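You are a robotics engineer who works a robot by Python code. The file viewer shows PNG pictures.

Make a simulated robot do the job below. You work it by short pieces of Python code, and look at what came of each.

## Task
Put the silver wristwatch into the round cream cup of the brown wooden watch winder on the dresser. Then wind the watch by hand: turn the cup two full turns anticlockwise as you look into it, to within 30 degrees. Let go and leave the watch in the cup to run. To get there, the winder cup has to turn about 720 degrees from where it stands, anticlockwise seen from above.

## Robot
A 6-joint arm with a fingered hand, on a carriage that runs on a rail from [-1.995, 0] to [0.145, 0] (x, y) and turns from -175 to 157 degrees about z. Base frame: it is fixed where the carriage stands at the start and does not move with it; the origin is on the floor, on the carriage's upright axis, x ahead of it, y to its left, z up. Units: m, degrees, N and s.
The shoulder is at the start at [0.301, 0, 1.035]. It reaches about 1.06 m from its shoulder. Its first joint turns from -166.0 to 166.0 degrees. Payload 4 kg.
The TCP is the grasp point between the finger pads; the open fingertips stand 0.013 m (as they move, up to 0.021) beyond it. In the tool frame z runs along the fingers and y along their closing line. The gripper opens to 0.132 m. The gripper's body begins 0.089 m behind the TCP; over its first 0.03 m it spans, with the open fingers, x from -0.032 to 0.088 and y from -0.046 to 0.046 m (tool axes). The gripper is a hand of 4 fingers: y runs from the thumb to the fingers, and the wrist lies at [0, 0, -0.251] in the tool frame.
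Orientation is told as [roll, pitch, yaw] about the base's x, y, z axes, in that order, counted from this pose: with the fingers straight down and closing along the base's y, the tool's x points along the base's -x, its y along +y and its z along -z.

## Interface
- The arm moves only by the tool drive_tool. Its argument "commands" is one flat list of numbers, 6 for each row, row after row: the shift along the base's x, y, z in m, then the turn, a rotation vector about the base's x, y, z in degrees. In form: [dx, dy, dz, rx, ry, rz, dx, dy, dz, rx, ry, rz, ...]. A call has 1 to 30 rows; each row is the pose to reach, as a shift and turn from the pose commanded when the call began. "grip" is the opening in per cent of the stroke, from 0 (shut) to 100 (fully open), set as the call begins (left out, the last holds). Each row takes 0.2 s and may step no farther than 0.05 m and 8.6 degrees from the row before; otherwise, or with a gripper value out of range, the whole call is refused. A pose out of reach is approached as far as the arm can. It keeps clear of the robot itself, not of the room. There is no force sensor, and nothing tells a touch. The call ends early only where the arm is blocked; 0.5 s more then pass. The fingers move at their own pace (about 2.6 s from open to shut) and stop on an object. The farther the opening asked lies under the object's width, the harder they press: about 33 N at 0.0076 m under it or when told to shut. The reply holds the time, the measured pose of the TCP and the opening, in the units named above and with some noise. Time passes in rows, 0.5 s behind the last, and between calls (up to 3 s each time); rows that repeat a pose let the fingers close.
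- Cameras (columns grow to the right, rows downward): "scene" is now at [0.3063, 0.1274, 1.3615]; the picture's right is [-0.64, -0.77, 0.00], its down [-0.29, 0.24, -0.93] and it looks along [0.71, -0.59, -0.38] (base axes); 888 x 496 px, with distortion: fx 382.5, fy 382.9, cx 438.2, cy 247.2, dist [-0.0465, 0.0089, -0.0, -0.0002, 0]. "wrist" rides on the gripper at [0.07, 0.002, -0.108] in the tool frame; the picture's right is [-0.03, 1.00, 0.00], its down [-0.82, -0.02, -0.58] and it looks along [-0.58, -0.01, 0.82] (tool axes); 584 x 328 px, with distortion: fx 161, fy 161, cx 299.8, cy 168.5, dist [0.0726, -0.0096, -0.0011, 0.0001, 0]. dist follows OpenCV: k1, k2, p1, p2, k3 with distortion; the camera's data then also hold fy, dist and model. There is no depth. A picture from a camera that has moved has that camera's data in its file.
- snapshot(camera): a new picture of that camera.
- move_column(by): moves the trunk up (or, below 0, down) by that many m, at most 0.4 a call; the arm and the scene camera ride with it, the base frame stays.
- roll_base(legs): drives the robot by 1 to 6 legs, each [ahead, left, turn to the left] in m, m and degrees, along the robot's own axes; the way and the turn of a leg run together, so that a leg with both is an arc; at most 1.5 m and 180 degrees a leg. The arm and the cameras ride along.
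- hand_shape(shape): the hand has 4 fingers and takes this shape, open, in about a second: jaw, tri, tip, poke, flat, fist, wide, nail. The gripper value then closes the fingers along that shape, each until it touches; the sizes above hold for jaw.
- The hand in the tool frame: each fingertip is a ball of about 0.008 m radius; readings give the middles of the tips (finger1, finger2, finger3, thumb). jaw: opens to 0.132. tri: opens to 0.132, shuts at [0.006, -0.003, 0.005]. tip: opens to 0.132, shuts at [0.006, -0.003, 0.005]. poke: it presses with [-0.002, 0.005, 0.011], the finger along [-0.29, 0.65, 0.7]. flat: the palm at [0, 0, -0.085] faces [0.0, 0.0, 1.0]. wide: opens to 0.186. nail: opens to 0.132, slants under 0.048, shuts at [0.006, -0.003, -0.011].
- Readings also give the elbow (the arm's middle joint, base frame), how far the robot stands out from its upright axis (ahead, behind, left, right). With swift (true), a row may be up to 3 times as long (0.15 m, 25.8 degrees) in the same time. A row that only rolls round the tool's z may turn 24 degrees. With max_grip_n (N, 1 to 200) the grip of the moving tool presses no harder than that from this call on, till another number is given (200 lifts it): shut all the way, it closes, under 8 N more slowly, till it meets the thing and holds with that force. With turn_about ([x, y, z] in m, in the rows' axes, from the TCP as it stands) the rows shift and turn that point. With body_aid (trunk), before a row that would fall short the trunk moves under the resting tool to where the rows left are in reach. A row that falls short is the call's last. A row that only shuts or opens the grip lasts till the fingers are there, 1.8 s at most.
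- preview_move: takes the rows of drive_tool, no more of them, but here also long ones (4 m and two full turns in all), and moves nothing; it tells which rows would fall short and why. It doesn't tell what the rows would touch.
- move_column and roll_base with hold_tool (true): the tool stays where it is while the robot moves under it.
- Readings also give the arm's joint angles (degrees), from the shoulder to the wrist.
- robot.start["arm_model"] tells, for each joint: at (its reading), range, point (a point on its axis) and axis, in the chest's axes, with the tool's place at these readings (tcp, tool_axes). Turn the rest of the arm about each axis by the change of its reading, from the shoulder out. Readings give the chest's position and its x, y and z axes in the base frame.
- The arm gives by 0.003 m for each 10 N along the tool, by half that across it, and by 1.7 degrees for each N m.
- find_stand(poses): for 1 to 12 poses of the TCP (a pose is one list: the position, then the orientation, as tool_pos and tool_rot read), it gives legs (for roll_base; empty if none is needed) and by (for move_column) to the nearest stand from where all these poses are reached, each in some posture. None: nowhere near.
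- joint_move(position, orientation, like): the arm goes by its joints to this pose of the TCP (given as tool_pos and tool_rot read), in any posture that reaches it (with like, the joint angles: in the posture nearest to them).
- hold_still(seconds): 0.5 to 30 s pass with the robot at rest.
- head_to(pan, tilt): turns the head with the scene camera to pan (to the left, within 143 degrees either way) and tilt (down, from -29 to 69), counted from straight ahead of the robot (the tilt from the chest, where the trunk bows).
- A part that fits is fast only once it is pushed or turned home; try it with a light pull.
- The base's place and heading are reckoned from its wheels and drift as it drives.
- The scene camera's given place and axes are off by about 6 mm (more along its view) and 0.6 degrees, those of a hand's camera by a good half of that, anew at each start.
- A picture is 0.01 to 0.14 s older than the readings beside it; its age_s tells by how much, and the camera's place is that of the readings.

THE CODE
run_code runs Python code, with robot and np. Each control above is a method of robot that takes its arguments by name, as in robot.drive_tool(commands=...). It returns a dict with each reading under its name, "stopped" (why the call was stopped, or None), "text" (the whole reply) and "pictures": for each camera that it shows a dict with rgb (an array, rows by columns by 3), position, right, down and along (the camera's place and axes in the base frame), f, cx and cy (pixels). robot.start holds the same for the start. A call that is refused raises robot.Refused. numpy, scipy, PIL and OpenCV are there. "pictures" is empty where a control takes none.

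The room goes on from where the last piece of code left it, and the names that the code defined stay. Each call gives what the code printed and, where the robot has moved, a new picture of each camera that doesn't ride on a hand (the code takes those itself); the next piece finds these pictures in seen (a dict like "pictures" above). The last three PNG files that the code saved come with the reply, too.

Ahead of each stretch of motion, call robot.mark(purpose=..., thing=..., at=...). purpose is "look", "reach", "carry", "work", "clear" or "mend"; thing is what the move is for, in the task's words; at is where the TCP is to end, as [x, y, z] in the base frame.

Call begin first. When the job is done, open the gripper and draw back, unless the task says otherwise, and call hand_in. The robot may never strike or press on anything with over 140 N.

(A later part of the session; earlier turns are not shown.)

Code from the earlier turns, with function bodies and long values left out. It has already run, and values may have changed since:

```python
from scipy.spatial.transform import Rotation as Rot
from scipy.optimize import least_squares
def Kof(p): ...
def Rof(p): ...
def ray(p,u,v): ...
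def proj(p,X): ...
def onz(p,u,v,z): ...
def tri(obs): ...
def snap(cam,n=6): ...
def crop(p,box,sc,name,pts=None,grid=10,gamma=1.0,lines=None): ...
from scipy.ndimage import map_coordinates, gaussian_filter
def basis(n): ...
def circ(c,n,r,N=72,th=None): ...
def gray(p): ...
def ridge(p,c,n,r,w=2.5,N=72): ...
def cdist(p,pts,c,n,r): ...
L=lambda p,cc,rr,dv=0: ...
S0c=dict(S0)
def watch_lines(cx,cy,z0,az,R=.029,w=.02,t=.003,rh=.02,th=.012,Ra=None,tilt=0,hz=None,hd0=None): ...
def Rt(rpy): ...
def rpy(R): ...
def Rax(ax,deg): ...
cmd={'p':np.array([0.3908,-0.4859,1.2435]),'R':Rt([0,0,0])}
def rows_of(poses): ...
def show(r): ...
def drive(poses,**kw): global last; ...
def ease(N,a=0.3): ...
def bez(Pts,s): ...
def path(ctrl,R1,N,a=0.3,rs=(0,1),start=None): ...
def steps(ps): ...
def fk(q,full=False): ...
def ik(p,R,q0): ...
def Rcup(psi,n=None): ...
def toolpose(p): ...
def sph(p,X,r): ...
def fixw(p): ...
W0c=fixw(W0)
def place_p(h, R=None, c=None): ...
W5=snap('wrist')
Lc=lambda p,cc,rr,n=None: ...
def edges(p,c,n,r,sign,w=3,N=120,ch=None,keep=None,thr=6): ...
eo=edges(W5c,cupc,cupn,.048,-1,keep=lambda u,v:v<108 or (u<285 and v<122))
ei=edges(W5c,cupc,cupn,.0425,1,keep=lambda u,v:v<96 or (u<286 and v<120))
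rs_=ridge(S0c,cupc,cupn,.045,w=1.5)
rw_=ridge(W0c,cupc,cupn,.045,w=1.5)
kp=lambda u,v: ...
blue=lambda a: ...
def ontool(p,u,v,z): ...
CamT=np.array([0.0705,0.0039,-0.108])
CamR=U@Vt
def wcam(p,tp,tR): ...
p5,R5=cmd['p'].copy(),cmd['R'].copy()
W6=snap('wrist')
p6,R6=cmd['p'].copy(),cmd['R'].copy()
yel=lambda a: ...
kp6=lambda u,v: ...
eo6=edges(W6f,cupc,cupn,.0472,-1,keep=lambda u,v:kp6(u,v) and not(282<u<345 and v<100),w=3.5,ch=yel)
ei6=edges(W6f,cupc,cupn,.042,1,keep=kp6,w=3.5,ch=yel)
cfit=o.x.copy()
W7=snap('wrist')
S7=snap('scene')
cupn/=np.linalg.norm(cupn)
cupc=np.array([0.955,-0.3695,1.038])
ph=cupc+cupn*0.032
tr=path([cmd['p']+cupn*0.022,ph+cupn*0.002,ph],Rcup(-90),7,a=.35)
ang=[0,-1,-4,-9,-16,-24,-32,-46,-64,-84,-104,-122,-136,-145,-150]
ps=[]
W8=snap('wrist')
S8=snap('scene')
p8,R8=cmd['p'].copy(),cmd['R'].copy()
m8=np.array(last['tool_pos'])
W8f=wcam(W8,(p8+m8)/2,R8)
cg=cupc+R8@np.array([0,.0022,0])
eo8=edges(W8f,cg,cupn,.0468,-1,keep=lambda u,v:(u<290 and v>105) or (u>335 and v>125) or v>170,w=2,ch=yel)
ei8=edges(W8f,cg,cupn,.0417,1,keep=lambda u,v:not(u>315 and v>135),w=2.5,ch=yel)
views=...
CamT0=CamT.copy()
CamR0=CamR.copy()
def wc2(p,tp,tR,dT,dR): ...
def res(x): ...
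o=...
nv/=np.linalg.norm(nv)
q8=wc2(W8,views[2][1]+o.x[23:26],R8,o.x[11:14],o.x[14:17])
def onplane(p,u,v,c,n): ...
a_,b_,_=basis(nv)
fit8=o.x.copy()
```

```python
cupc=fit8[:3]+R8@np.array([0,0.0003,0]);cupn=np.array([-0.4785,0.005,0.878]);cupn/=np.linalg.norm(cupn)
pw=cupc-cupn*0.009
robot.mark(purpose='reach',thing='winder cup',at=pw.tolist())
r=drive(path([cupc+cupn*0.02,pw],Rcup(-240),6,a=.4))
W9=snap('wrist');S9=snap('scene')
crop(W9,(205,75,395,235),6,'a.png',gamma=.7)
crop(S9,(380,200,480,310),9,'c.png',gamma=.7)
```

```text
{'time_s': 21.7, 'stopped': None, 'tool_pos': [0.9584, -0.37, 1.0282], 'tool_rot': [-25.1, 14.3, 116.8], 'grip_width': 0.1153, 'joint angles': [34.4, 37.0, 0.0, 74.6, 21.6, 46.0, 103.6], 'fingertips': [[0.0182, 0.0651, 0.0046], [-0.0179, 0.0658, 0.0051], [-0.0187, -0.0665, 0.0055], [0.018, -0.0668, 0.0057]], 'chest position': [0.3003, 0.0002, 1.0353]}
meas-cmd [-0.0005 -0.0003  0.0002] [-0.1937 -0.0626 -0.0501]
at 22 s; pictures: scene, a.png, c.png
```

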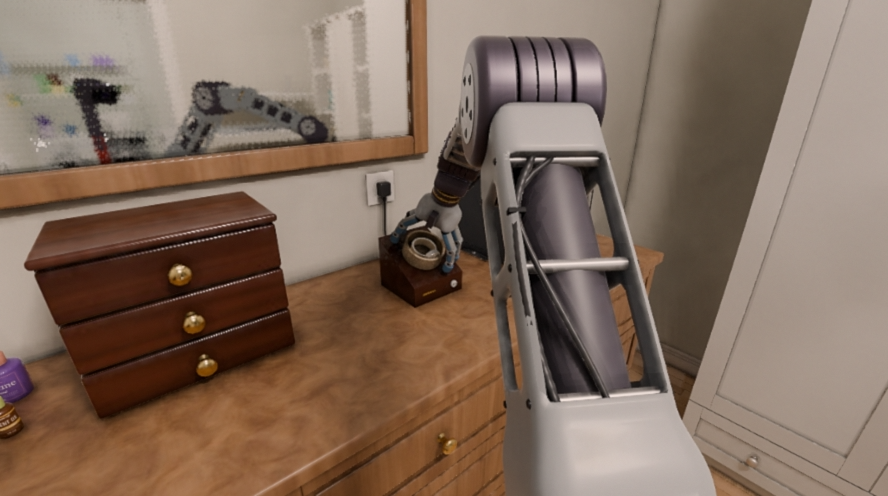

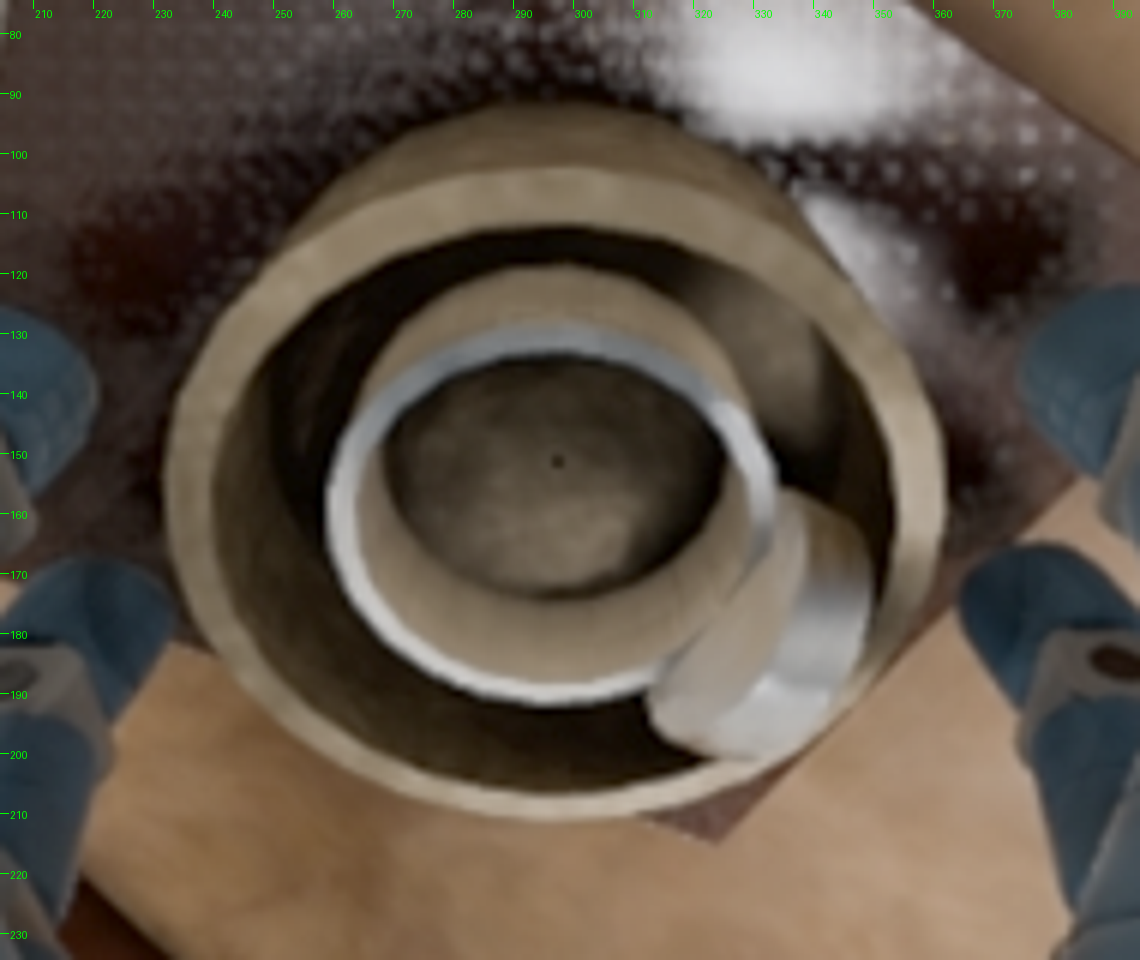

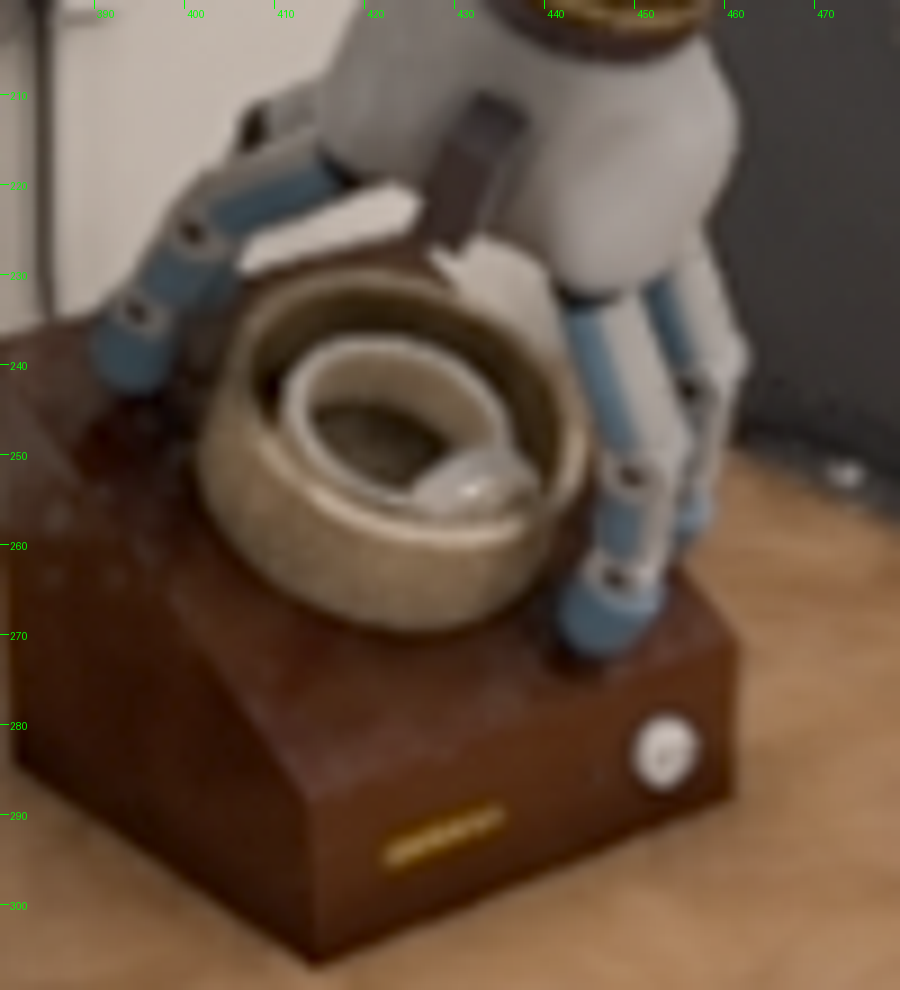

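```python
robot.mark(purpose='work',thing='winder cup',at=pw.tolist())
r=drive([(cmd['p'],cmd['R'])],grip=55,max_grip_n=12)
WA0=snap('wrist');SA0=snap('scene')
crop(WA0,(205,75,395,235),6,'a.png',gamma=.7)
crop(SA0,(370,200,480,315),8,'c.png',gamma=.7)
```

```text
{'time_s': 23.3, 'stopped': None, 'tool_pos': [0.9577, -0.3694, 1.0272], 'tool_rot': [-25.0, 14.3, 116.8], 'grip_width': 0.0802, 'joint angles': [34.4, 36.9, 0.0, 74.7, 21.6, 45.9, 103.5], 'fingertips': [[0.0182, 0.0471, 0.0056], [-0.0184, 0.0462, 0.0053], [-0.0181, -0.0491, 0.0052], [0.0194, -0.0493, 0.0058]], 'chest position': [0.3003, 0.0001, 1.0353]}
meas-cmd [-0.0012  0.0003 -0.0008] [-0.2375  0.0239 -0.0746]
at 23 s; pictures: scene, a.png, c.png
```

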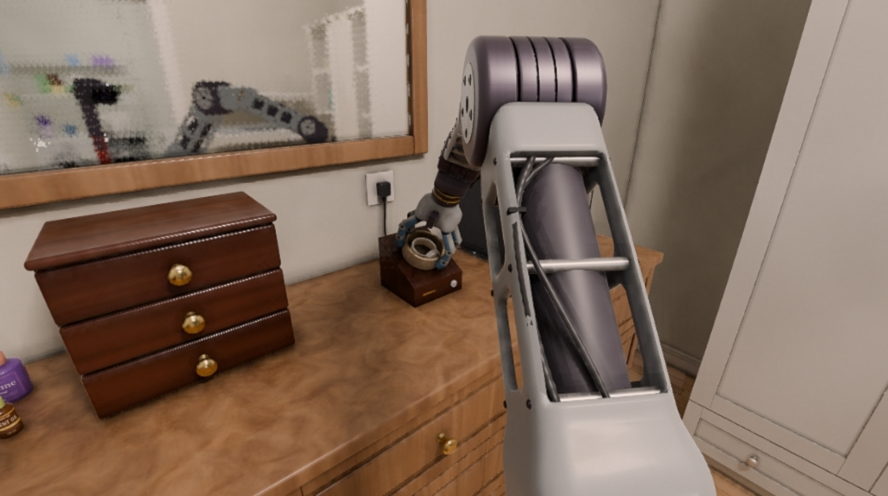

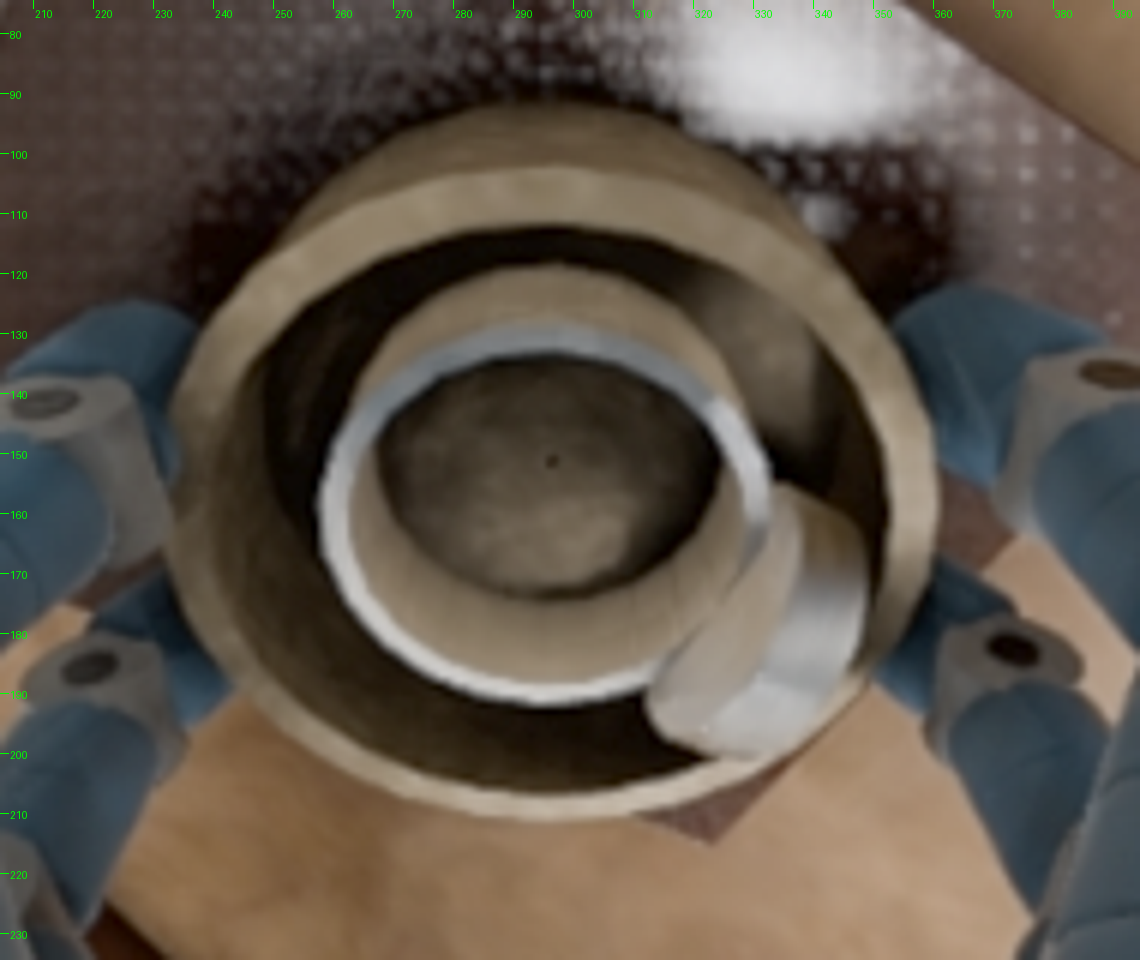

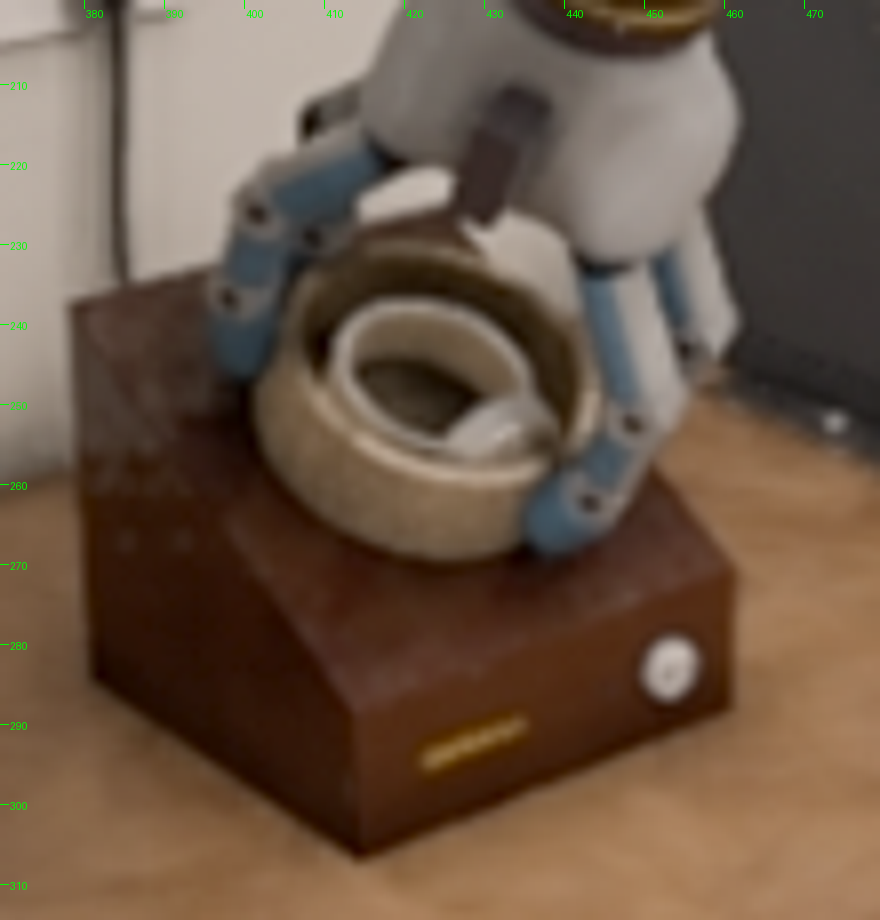

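```python
def roll(deg,N,a=.2):
    return [(cmd['p'].copy(),Rax(-cmd['R'][:,2],deg*e)@cmd['R']) for e in ease(N,a)]
ps=roll(240,22);print(steps(ps))
r=drive(ps)
WA1=snap('wrist');SA1=snap('scene')
crop(WA1,(205,75,395,235),6,'a.png',gamma=.7)
crop(SA1,(370,200,480,315),8,'c.png',gamma=.7)
```

```text
(np.float64(0.0), np.float64(13.636363636363669))
{'time_s': 28.1, 'stopped': None, 'tool_pos': [0.9591, -0.3687, 1.0282], 'tool_rot': [-0.4, -28.4, 0.4], 'grip_width': 0.0793, 'joint angles': [34.4, 37.1, 0.0, 74.3, 21.7, 46.5, -136.6], 'fingertips': [[0.0182, 0.0471, 0.0056], [-0.0184, 0.0462, 0.0053], [-0.0181, -0.0491, 0.0052], [0.0181, -0.0479, 0.0059]], 'chest position': [0.3003, 0.0004, 1.0353]}
meas-cmd [0.0002 0.001  0.0002] [-0.0656  0.1892  0.2817]
at 28 s; pictures: scene, a.png, c.png
```

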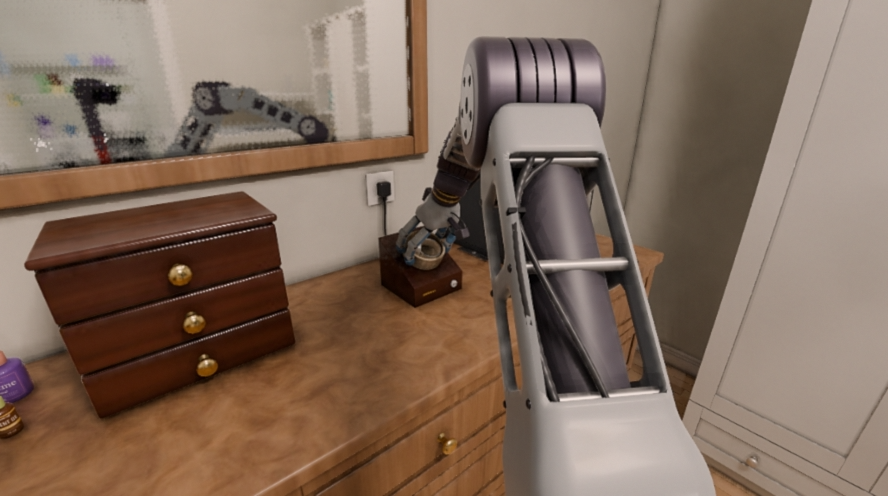

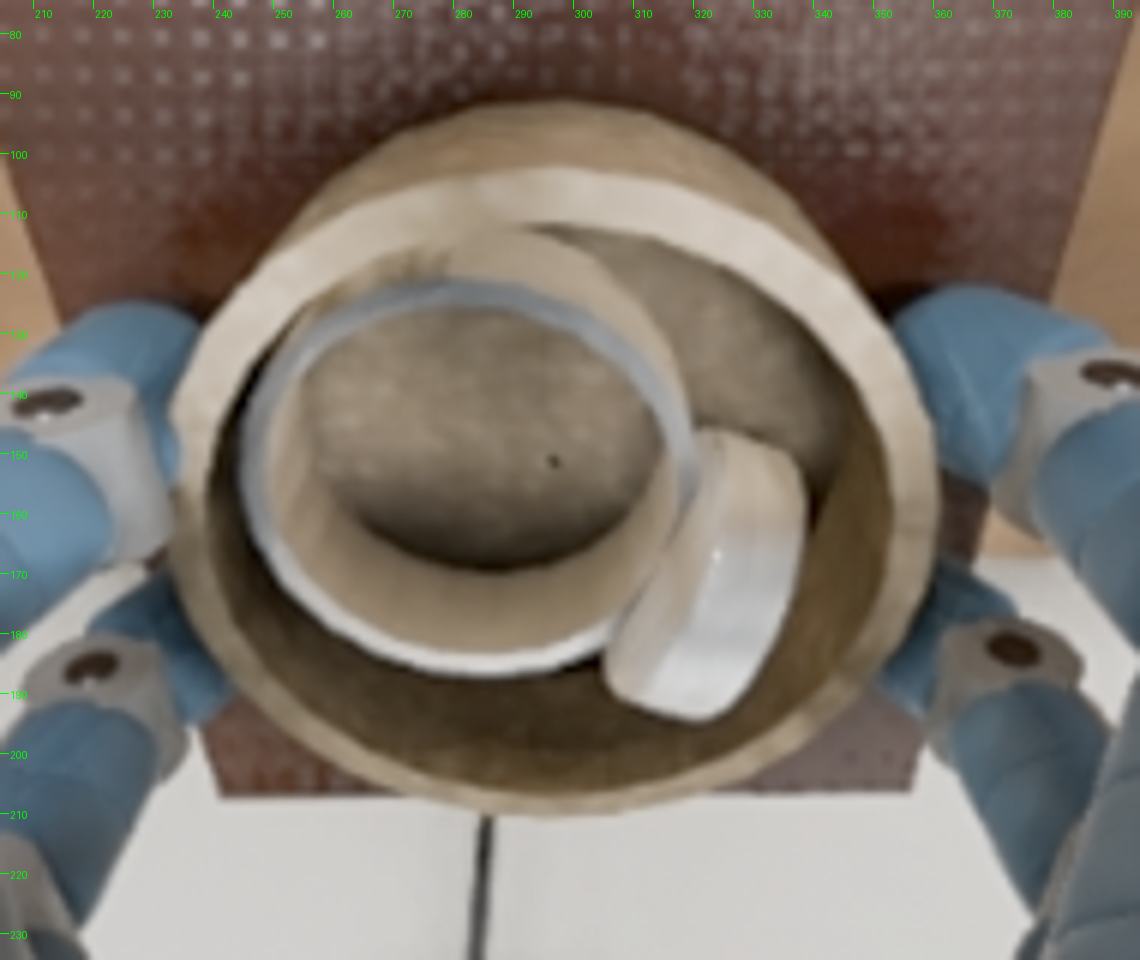

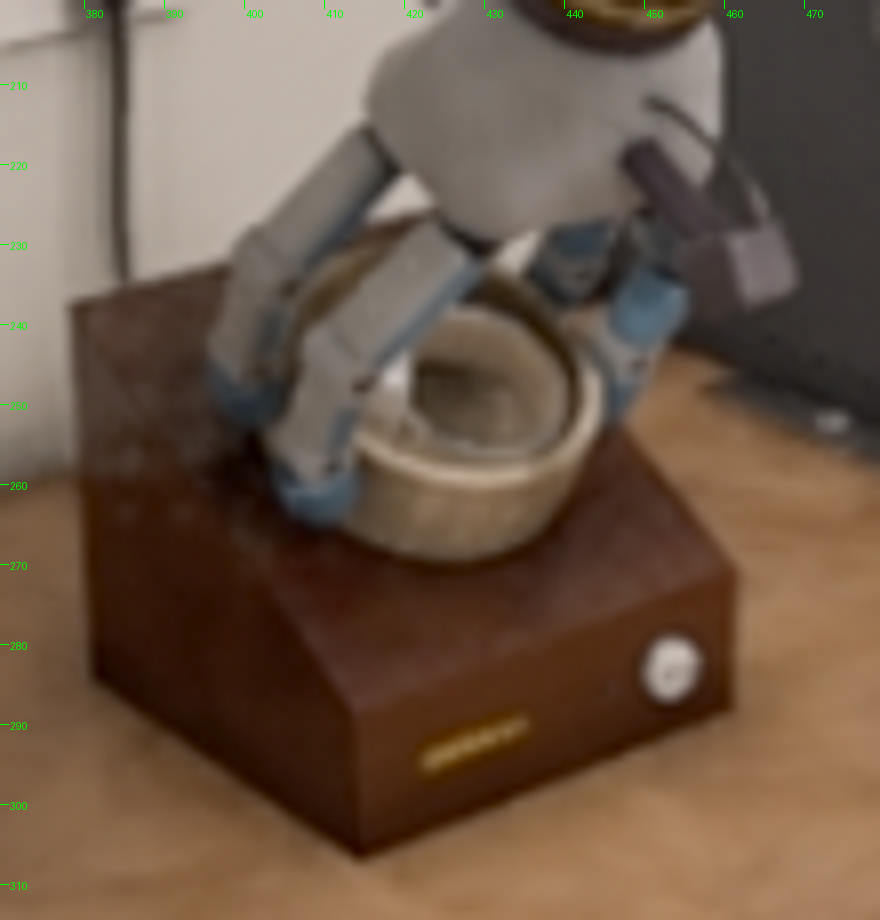

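```python
def unwrap(W,tp_,tR_,rs,h=0,N=720):
    q=wc2(W,tp_,tR_,fit8[11:14],fit8[14:17])
    # recentre on the rim itself
    c_=cupc.copy()
    e=edges(q,c_,cupn,.0472,-1,w=2.5,ch=yel,thr=3);e2=edges(q,c_,cupn,.0419,1,w=2.5,ch=yel,thr=3)
    oo=least_squares(lambda x:np.r_[cdist(q,e,c_+x,cupn,.0472),cdist(q,e2,c_+x,cupn,.0419)],np.zeros(3),loss='cauchy',f_scale=.3,x_scale=.001)
    c_=c_+oo.x;g=np.log(gray(W)+5)
    out=[]
    for r_ in rs:
        uv=proj(q,circ(c_+cupn*h,cupn,r_,N));out.append(map_coordinates(g,[uv[:,1],uv[:,0]],order=3))
    return np.array(out),oo.x
from scipy.ndimage import gaussian_filter1d as g1
def sig(U):
    s=U.mean(0);s=g1(s,1,mode='wrap')-g1(s,7,mode='wrap');return np.clip(s,-2*np.median(abs(s)),2*np.median(abs(s)))
def best(a,b):
    cc=np.array([np.corrcoef(np.roll(a,k),b)[0,1] for k in range(len(a))]);pk=[k for k in np.argsort(-cc) if cc[k]>=cc[k-1] and cc[k]>=cc[(k+1)%len(a)]][:4]
    return [(k*360/len(a),round(cc[k],2)) for k in pk]
rr=np.linspace(.0433,.0458,5)
def rimsig(W,psi): 
    U,dx=unwrap(W,pw,Rcup(psi),rr);return sig(U)
s9=rimsig(W9,-240);sA0=rimsig(WA0,-240);sA1=rimsig(WA1,0)
print('closing',best(s9,sA0));print('stroke1',best(sA0,sA1))
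```

```text
closing [(np.float64(1.0), np.float64(0.83)), (np.float64(314.5), np.float64(0.19)), (np.float64(352.0), np.float64(0.19)), (np.float64(47.5), np.float64(0.18))]
stroke1 [(np.float64(240.5), np.float64(0.44)), (np.float64(253.0), np.float64(0.23)), (np.float64(265.5), np.float64(0.23)), (np.float64(193.5), np.float64(0.22))]
at 28 s; pictures: none, as the robot has not moved
```

```python
robot.mark(purpose='reach',thing='winder cup',at=pw.tolist())
ps=[(cmd['p'].copy(),cmd['R'].copy())]+roll(-240,14,.2);print(steps(ps))
r=drive(ps,grip=85)
WB_=snap('wrist')
robot.mark(purpose='work',thing='winder cup',at=pw.tolist())
r=drive([(cmd['p'],cmd['R'])],grip=55,max_grip_n=12)
WB0=snap('wrist');SB0=snap('scene')
sB_=rimsig(WB_,-240);sB0=rimsig(WB0,-240)
print('while open',best(sA1,sB_),'closing',best(sB_,sB0),'total',best(s9,sB0))
crop(WB0,(205,75,395,235),6,'a.png',gamma=.7)
crop(SB0,(370,200,480,315),8,'c.png',gamma=.7)
```

```text
(np.float64(0.0), np.float64(21.428571428571463))
{'time_s': 32.7, 'stopped': None, 'tool_pos': [0.9584, -0.3708, 1.0277], 'tool_rot': [-25.2, 14.1, 116.6], 'grip_width': 0.1117, 'joint angles': [34.5, 37.0, 0.0, 74.7, 21.8, 45.9, 103.6], 'fingertips': [[0.0179, 0.0636, 0.0052], [-0.0177, 0.0638, 0.0065], [-0.0179, -0.0638, 0.0045], [0.0198, -0.0624, 0.006]], 'chest position': [0.3003, 0.0002, 1.0353]}
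meas-cmd [-0.0005 -0.0011 -0.0003] [ 0.0284 -0.059  -0.2257]
{'time_s': 34.2, 'stopped': None, 'tool_pos': [0.9583, -0.3709, 1.0273], 'tool_rot': [-25.2, 14.3, 116.7], 'grip_width': 0.0804, 'joint angles': [34.5, 37.0, 0.0, 74.8, 21.8, 45.8, 103.4], 'fingertips': [[0.0177, 0.045, 0.0045], [-0.0181, 0.0467, 0.005], [-0.0181, -0.0492, 0.006], [0.0188, -0.0509, 0.0065]], 'chest position': [0.3003, 0.0001, 1.0353]}
meas-cmd [-0.0006 -0.0012 -0.0007] [-0.1501 -0.149  -0.1255]
while open [(np.float64(0.5), np.float64(0.58)), (np.float64(11.0), np.float64(0.36)), (np.float64(347.0), np.float64(0.25)), (np.float64(136.5), np.float64(0.25))] closing [(np.float64(359.5), np.float64(0.85)), (np.float64(112.0), np.float64(0.26)), (np.float64(246.0), np.float64(0.2)), (np.float64(164.0), np.float64(0.18))] total [(np.float64(241.5), np.float64(0.47)), (np.float64(168.5), np.float64(0.23)), (np.float64(0.5), np.float64(0.23)), (np.float64(266.0), np.float64(0.23))]
at 34 s; pictures: scene, a.png, c.png
```

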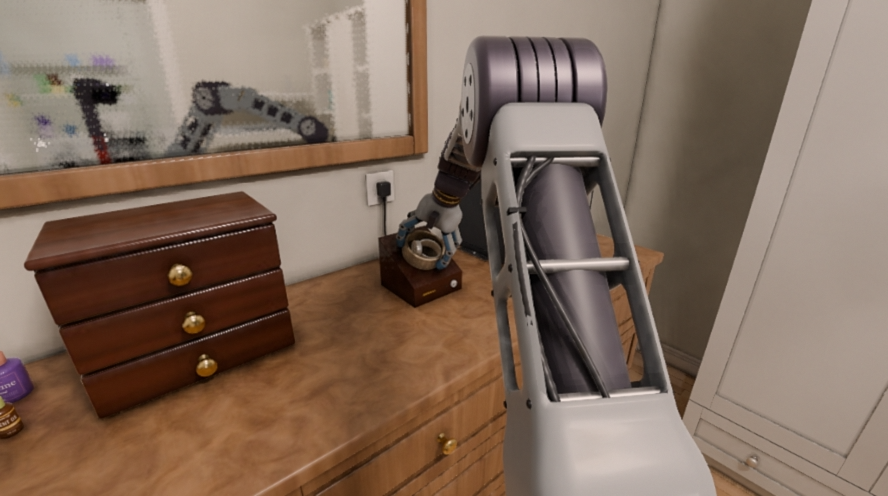

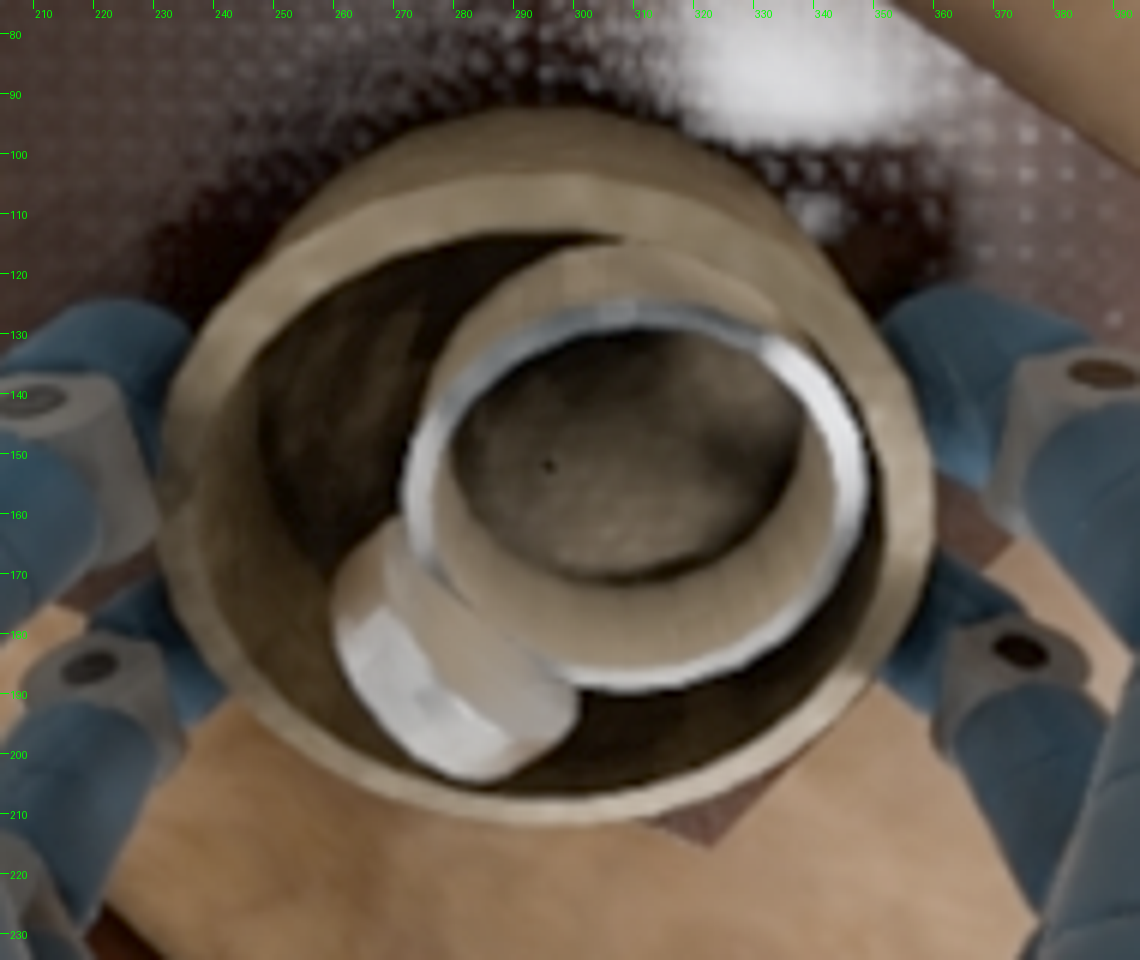

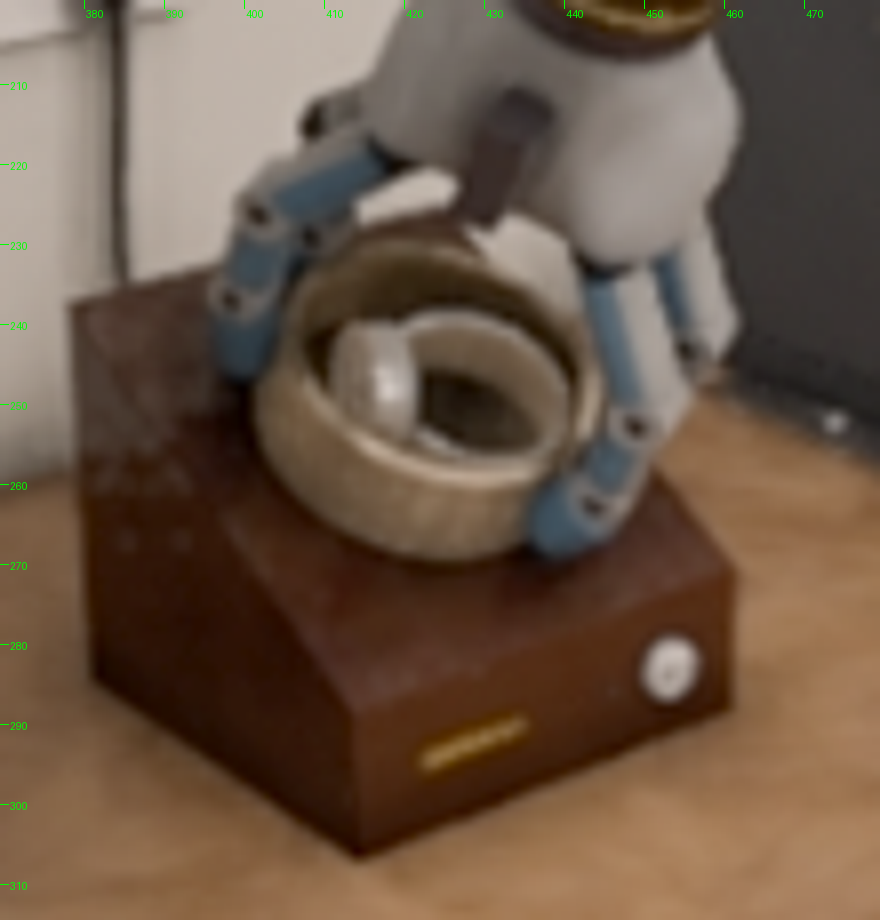

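```python
r=drive(roll(240,22))
WB1=snap('wrist');sB1=rimsig(WB1,0)
print('stroke2',best(sB0,sB1),'vs end of 1',best(sA1,sB1))
crop(WB1,(205,75,395,235),6,'b.png',gamma=.7)
if r['stopped'] is None:
    robot.mark(purpose='reach',thing='winder cup',at=pw.tolist())
    r=drive([(cmd['p'].copy(),cmd['R'].copy())]+roll(-240,14,.2),grip=85)
    WC_=snap('wrist')
    robot.mark(purpose='work',thing='winder cup',at=pw.tolist())
    r=drive([(cmd['p'],cmd['R'])],grip=55,max_grip_n=12)
    WC0=snap('wrist');SC0=snap('scene')
    sC_=rimsig(WC_,-240);sC0=rimsig(WC0,-240)
    print('while open',best(sB1,sC_),'closing',best(sC_,sC0),'total',best(s9,sC0),'since B0',best(sB0,sC0))
    crop(WC0,(205,75,395,235),6,'a.png',gamma=.7)
    crop(SC0,(370,200,480,315),8,'c.png',gamma=.7)
```

```text
{'time_s': 38.8, 'stopped': None, 'tool_pos': [0.9595, -0.369, 1.0277], 'tool_rot': [-0.2, -28.4, 0.3], 'grip_width': 0.0798, 'joint angles': [34.4, 37.1, 0.0, 74.2, 21.5, 46.6, -136.4], 'fingertips': [[0.018, 0.046, 0.0053], [-0.0181, 0.0467, 0.005], [-0.0181, -0.0492, 0.006], [0.0199, -0.0495, 0.0062]], 'chest position': [0.3003, 0.0003, 1.0353]}
meas-cmd [ 0.0006  0.0007 -0.0003] [0.1104 0.1899 0.2771]
stroke2 [(np.float64(239.0), np.float64(0.48)), (np.float64(351.0), np.float64(0.34)), (np.float64(302.5), np.float64(0.27)), (np.float64(278.5), np.float64(0.22))] vs end of 1 [(np.float64(238.5), np.float64(0.41)), (np.float64(0.5), np.float64(0.4)), (np.float64(214.0), np.float64(0.26)), (np.float64(200.5), np.float64(0.25))]
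{'time_s': 43.5, 'stopped': None, 'tool_pos': [0.9591, -0.3695, 1.0274], 'tool_rot': [-25.0, 14.0, 116.7], 'grip_width': 0.1109, 'joint angles': [34.4, 37.1, 0.0, 74.3, 21.4, 46.3, 104.0], 'fingertips': [[0.0181, 0.0642, 0.0053], [-0.0174, 0.0633, 0.006], [-0.0184, -0.0641, 0.0051], [0.0176, -0.0642, 0.0049]], 'chest position': [0.3004, 0.0002, 1.0353]}
meas-cmd [ 0.0002  0.0002 -0.0006] [ 0.0304  0.1593 -0.1743]
{'time_s': 45.0, 'stopped': None, 'tool_pos': [0.9573, -0.3698, 1.0271], 'tool_rot': [-24.9, 14.1, 116.8], 'grip_width': 0.0782, 'joint angles': [34.4, 37.1, 0.0, 74.4, 21.4, 46.3, 103.8], 'fingertips': [[0.0183, 0.0459, 0.0049], [-0.0178, 0.0457, 0.0054], [-0.0185, -0.0464, 0.0061], [0.0189, -0.0477, 0.0064]], 'chest position': [0.3003, 0.0001, 1.0353]}
meas-cmd [-0.0016 -0.0001 -0.0009] [-0.1028  0.2007 -0.0987]
while open [(np.float64(359.0), np.float64(0.48)), (np.float64(13.0), np.float64(0.24)), (np.float64(183.5), np.float64(0.23)), (np.float64(37.5), np.float64(0.23))] closing [(np.float64(0.0), np.float64(0.83)), (np.float64(54.0), np.float64(0.18)), (np.float64(306.5), np.float64(0.16)), (np.float64(257.5), np.float64(0.16))] total [(np.float64(119.5), np.float64(0.45)), (np.float64(353.0), np.float64(0.25)), (np.float64(0.0), np.float64(0.2)), (np.float64(47.0), np.float64(0.19))] since B0 [(np.float64(238.0), np.float64(0.49)), (np.float64(3.5), np.float64(0.19)), (np.float64(357.5), np.float64(0.19)), (np.float64(51.0), np.float64(0.17))]
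at 45 s; pictures: scene, b.png, a.png, c.png
```

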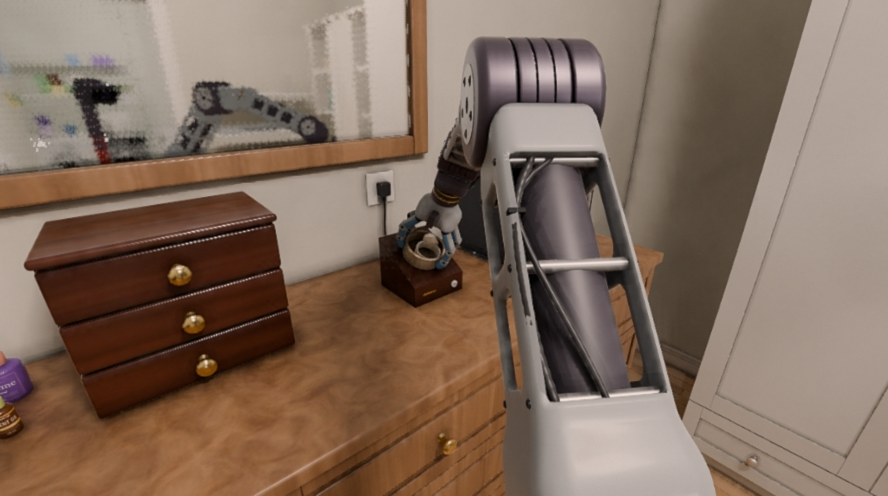

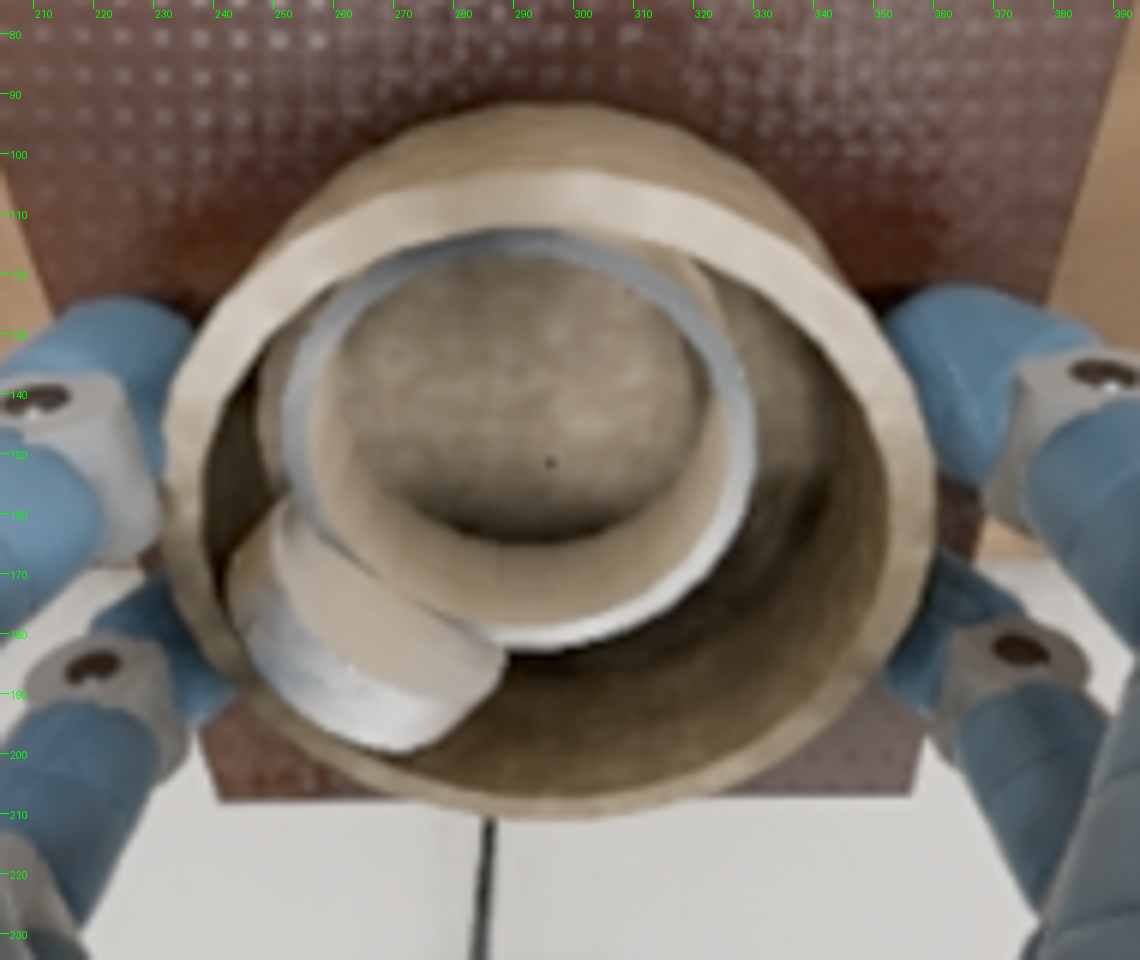

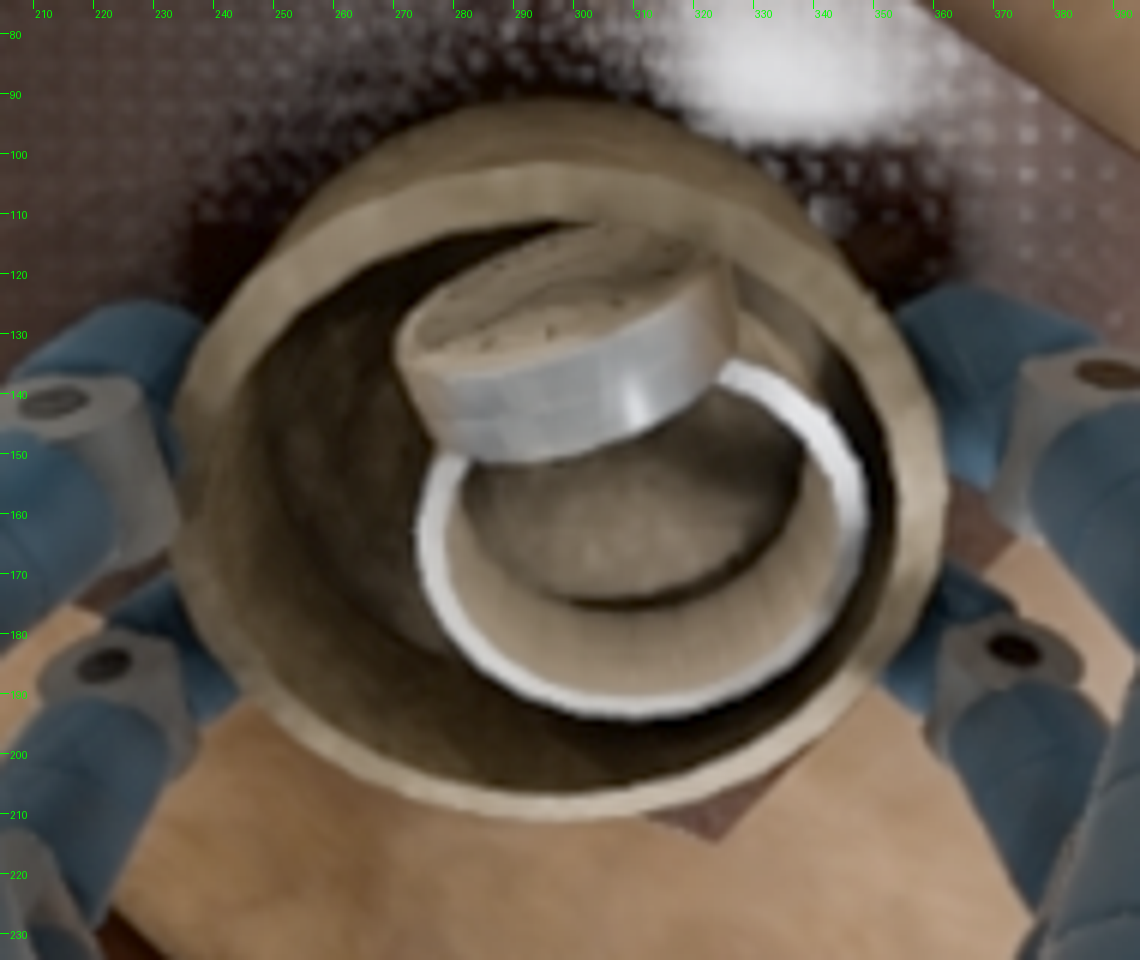

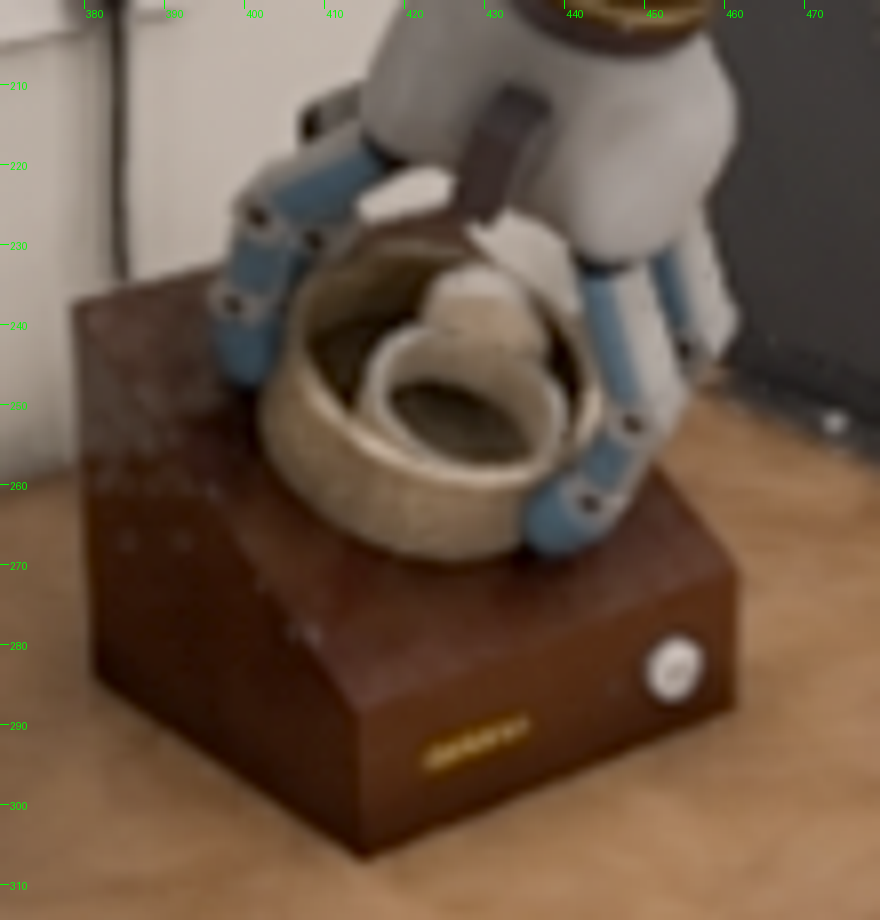

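```python
r=drive(roll(240.5,22))
WC1=snap('wrist');SC1=snap('scene');sC1=rimsig(WC1,0.5)
print('stroke3',best(sC0,sC1),'total',best(s9,sC1))
crop(WC1,(205,75,395,235),6,'a.png',gamma=.7)
crop(SC1,(370,200,480,315),8,'c.png',gamma=.7)
```

```text
{'time_s': 49.8, 'stopped': None, 'tool_pos': [0.9599, -0.3677, 1.0282], 'tool_rot': [-0.4, -28.8, 1.0], 'grip_width': 0.078, 'joint angles': [34.4, 37.2, 0.0, 74.3, 22.0, 46.5, -137.6], 'fingertips': [[0.0183, 0.0459, 0.0049], [-0.0175, 0.0451, 0.0049], [-0.0185, -0.0464, 0.0061], [0.0189, -0.0477, 0.0064]], 'chest position': [0.3003, 0.0003, 1.0353]}
meas-cmd [0.001  0.002  0.0002] [ 0.1774 -0.212   0.4429]
stroke3 [(np.float64(240.5), np.float64(0.55)), (np.float64(54.5), np.float64(0.28)), (np.float64(66.5), np.float64(0.21)), (np.float64(137.5), np.float64(0.21))] total [(np.float64(0.0), np.float64(0.45)), (np.float64(248.0), np.float64(0.25)), (np.float64(234.0), np.float64(0.25)), (np.float64(185.5), np.float64(0.24))]
at 50 s; pictures: scene, a.png, c.png
```

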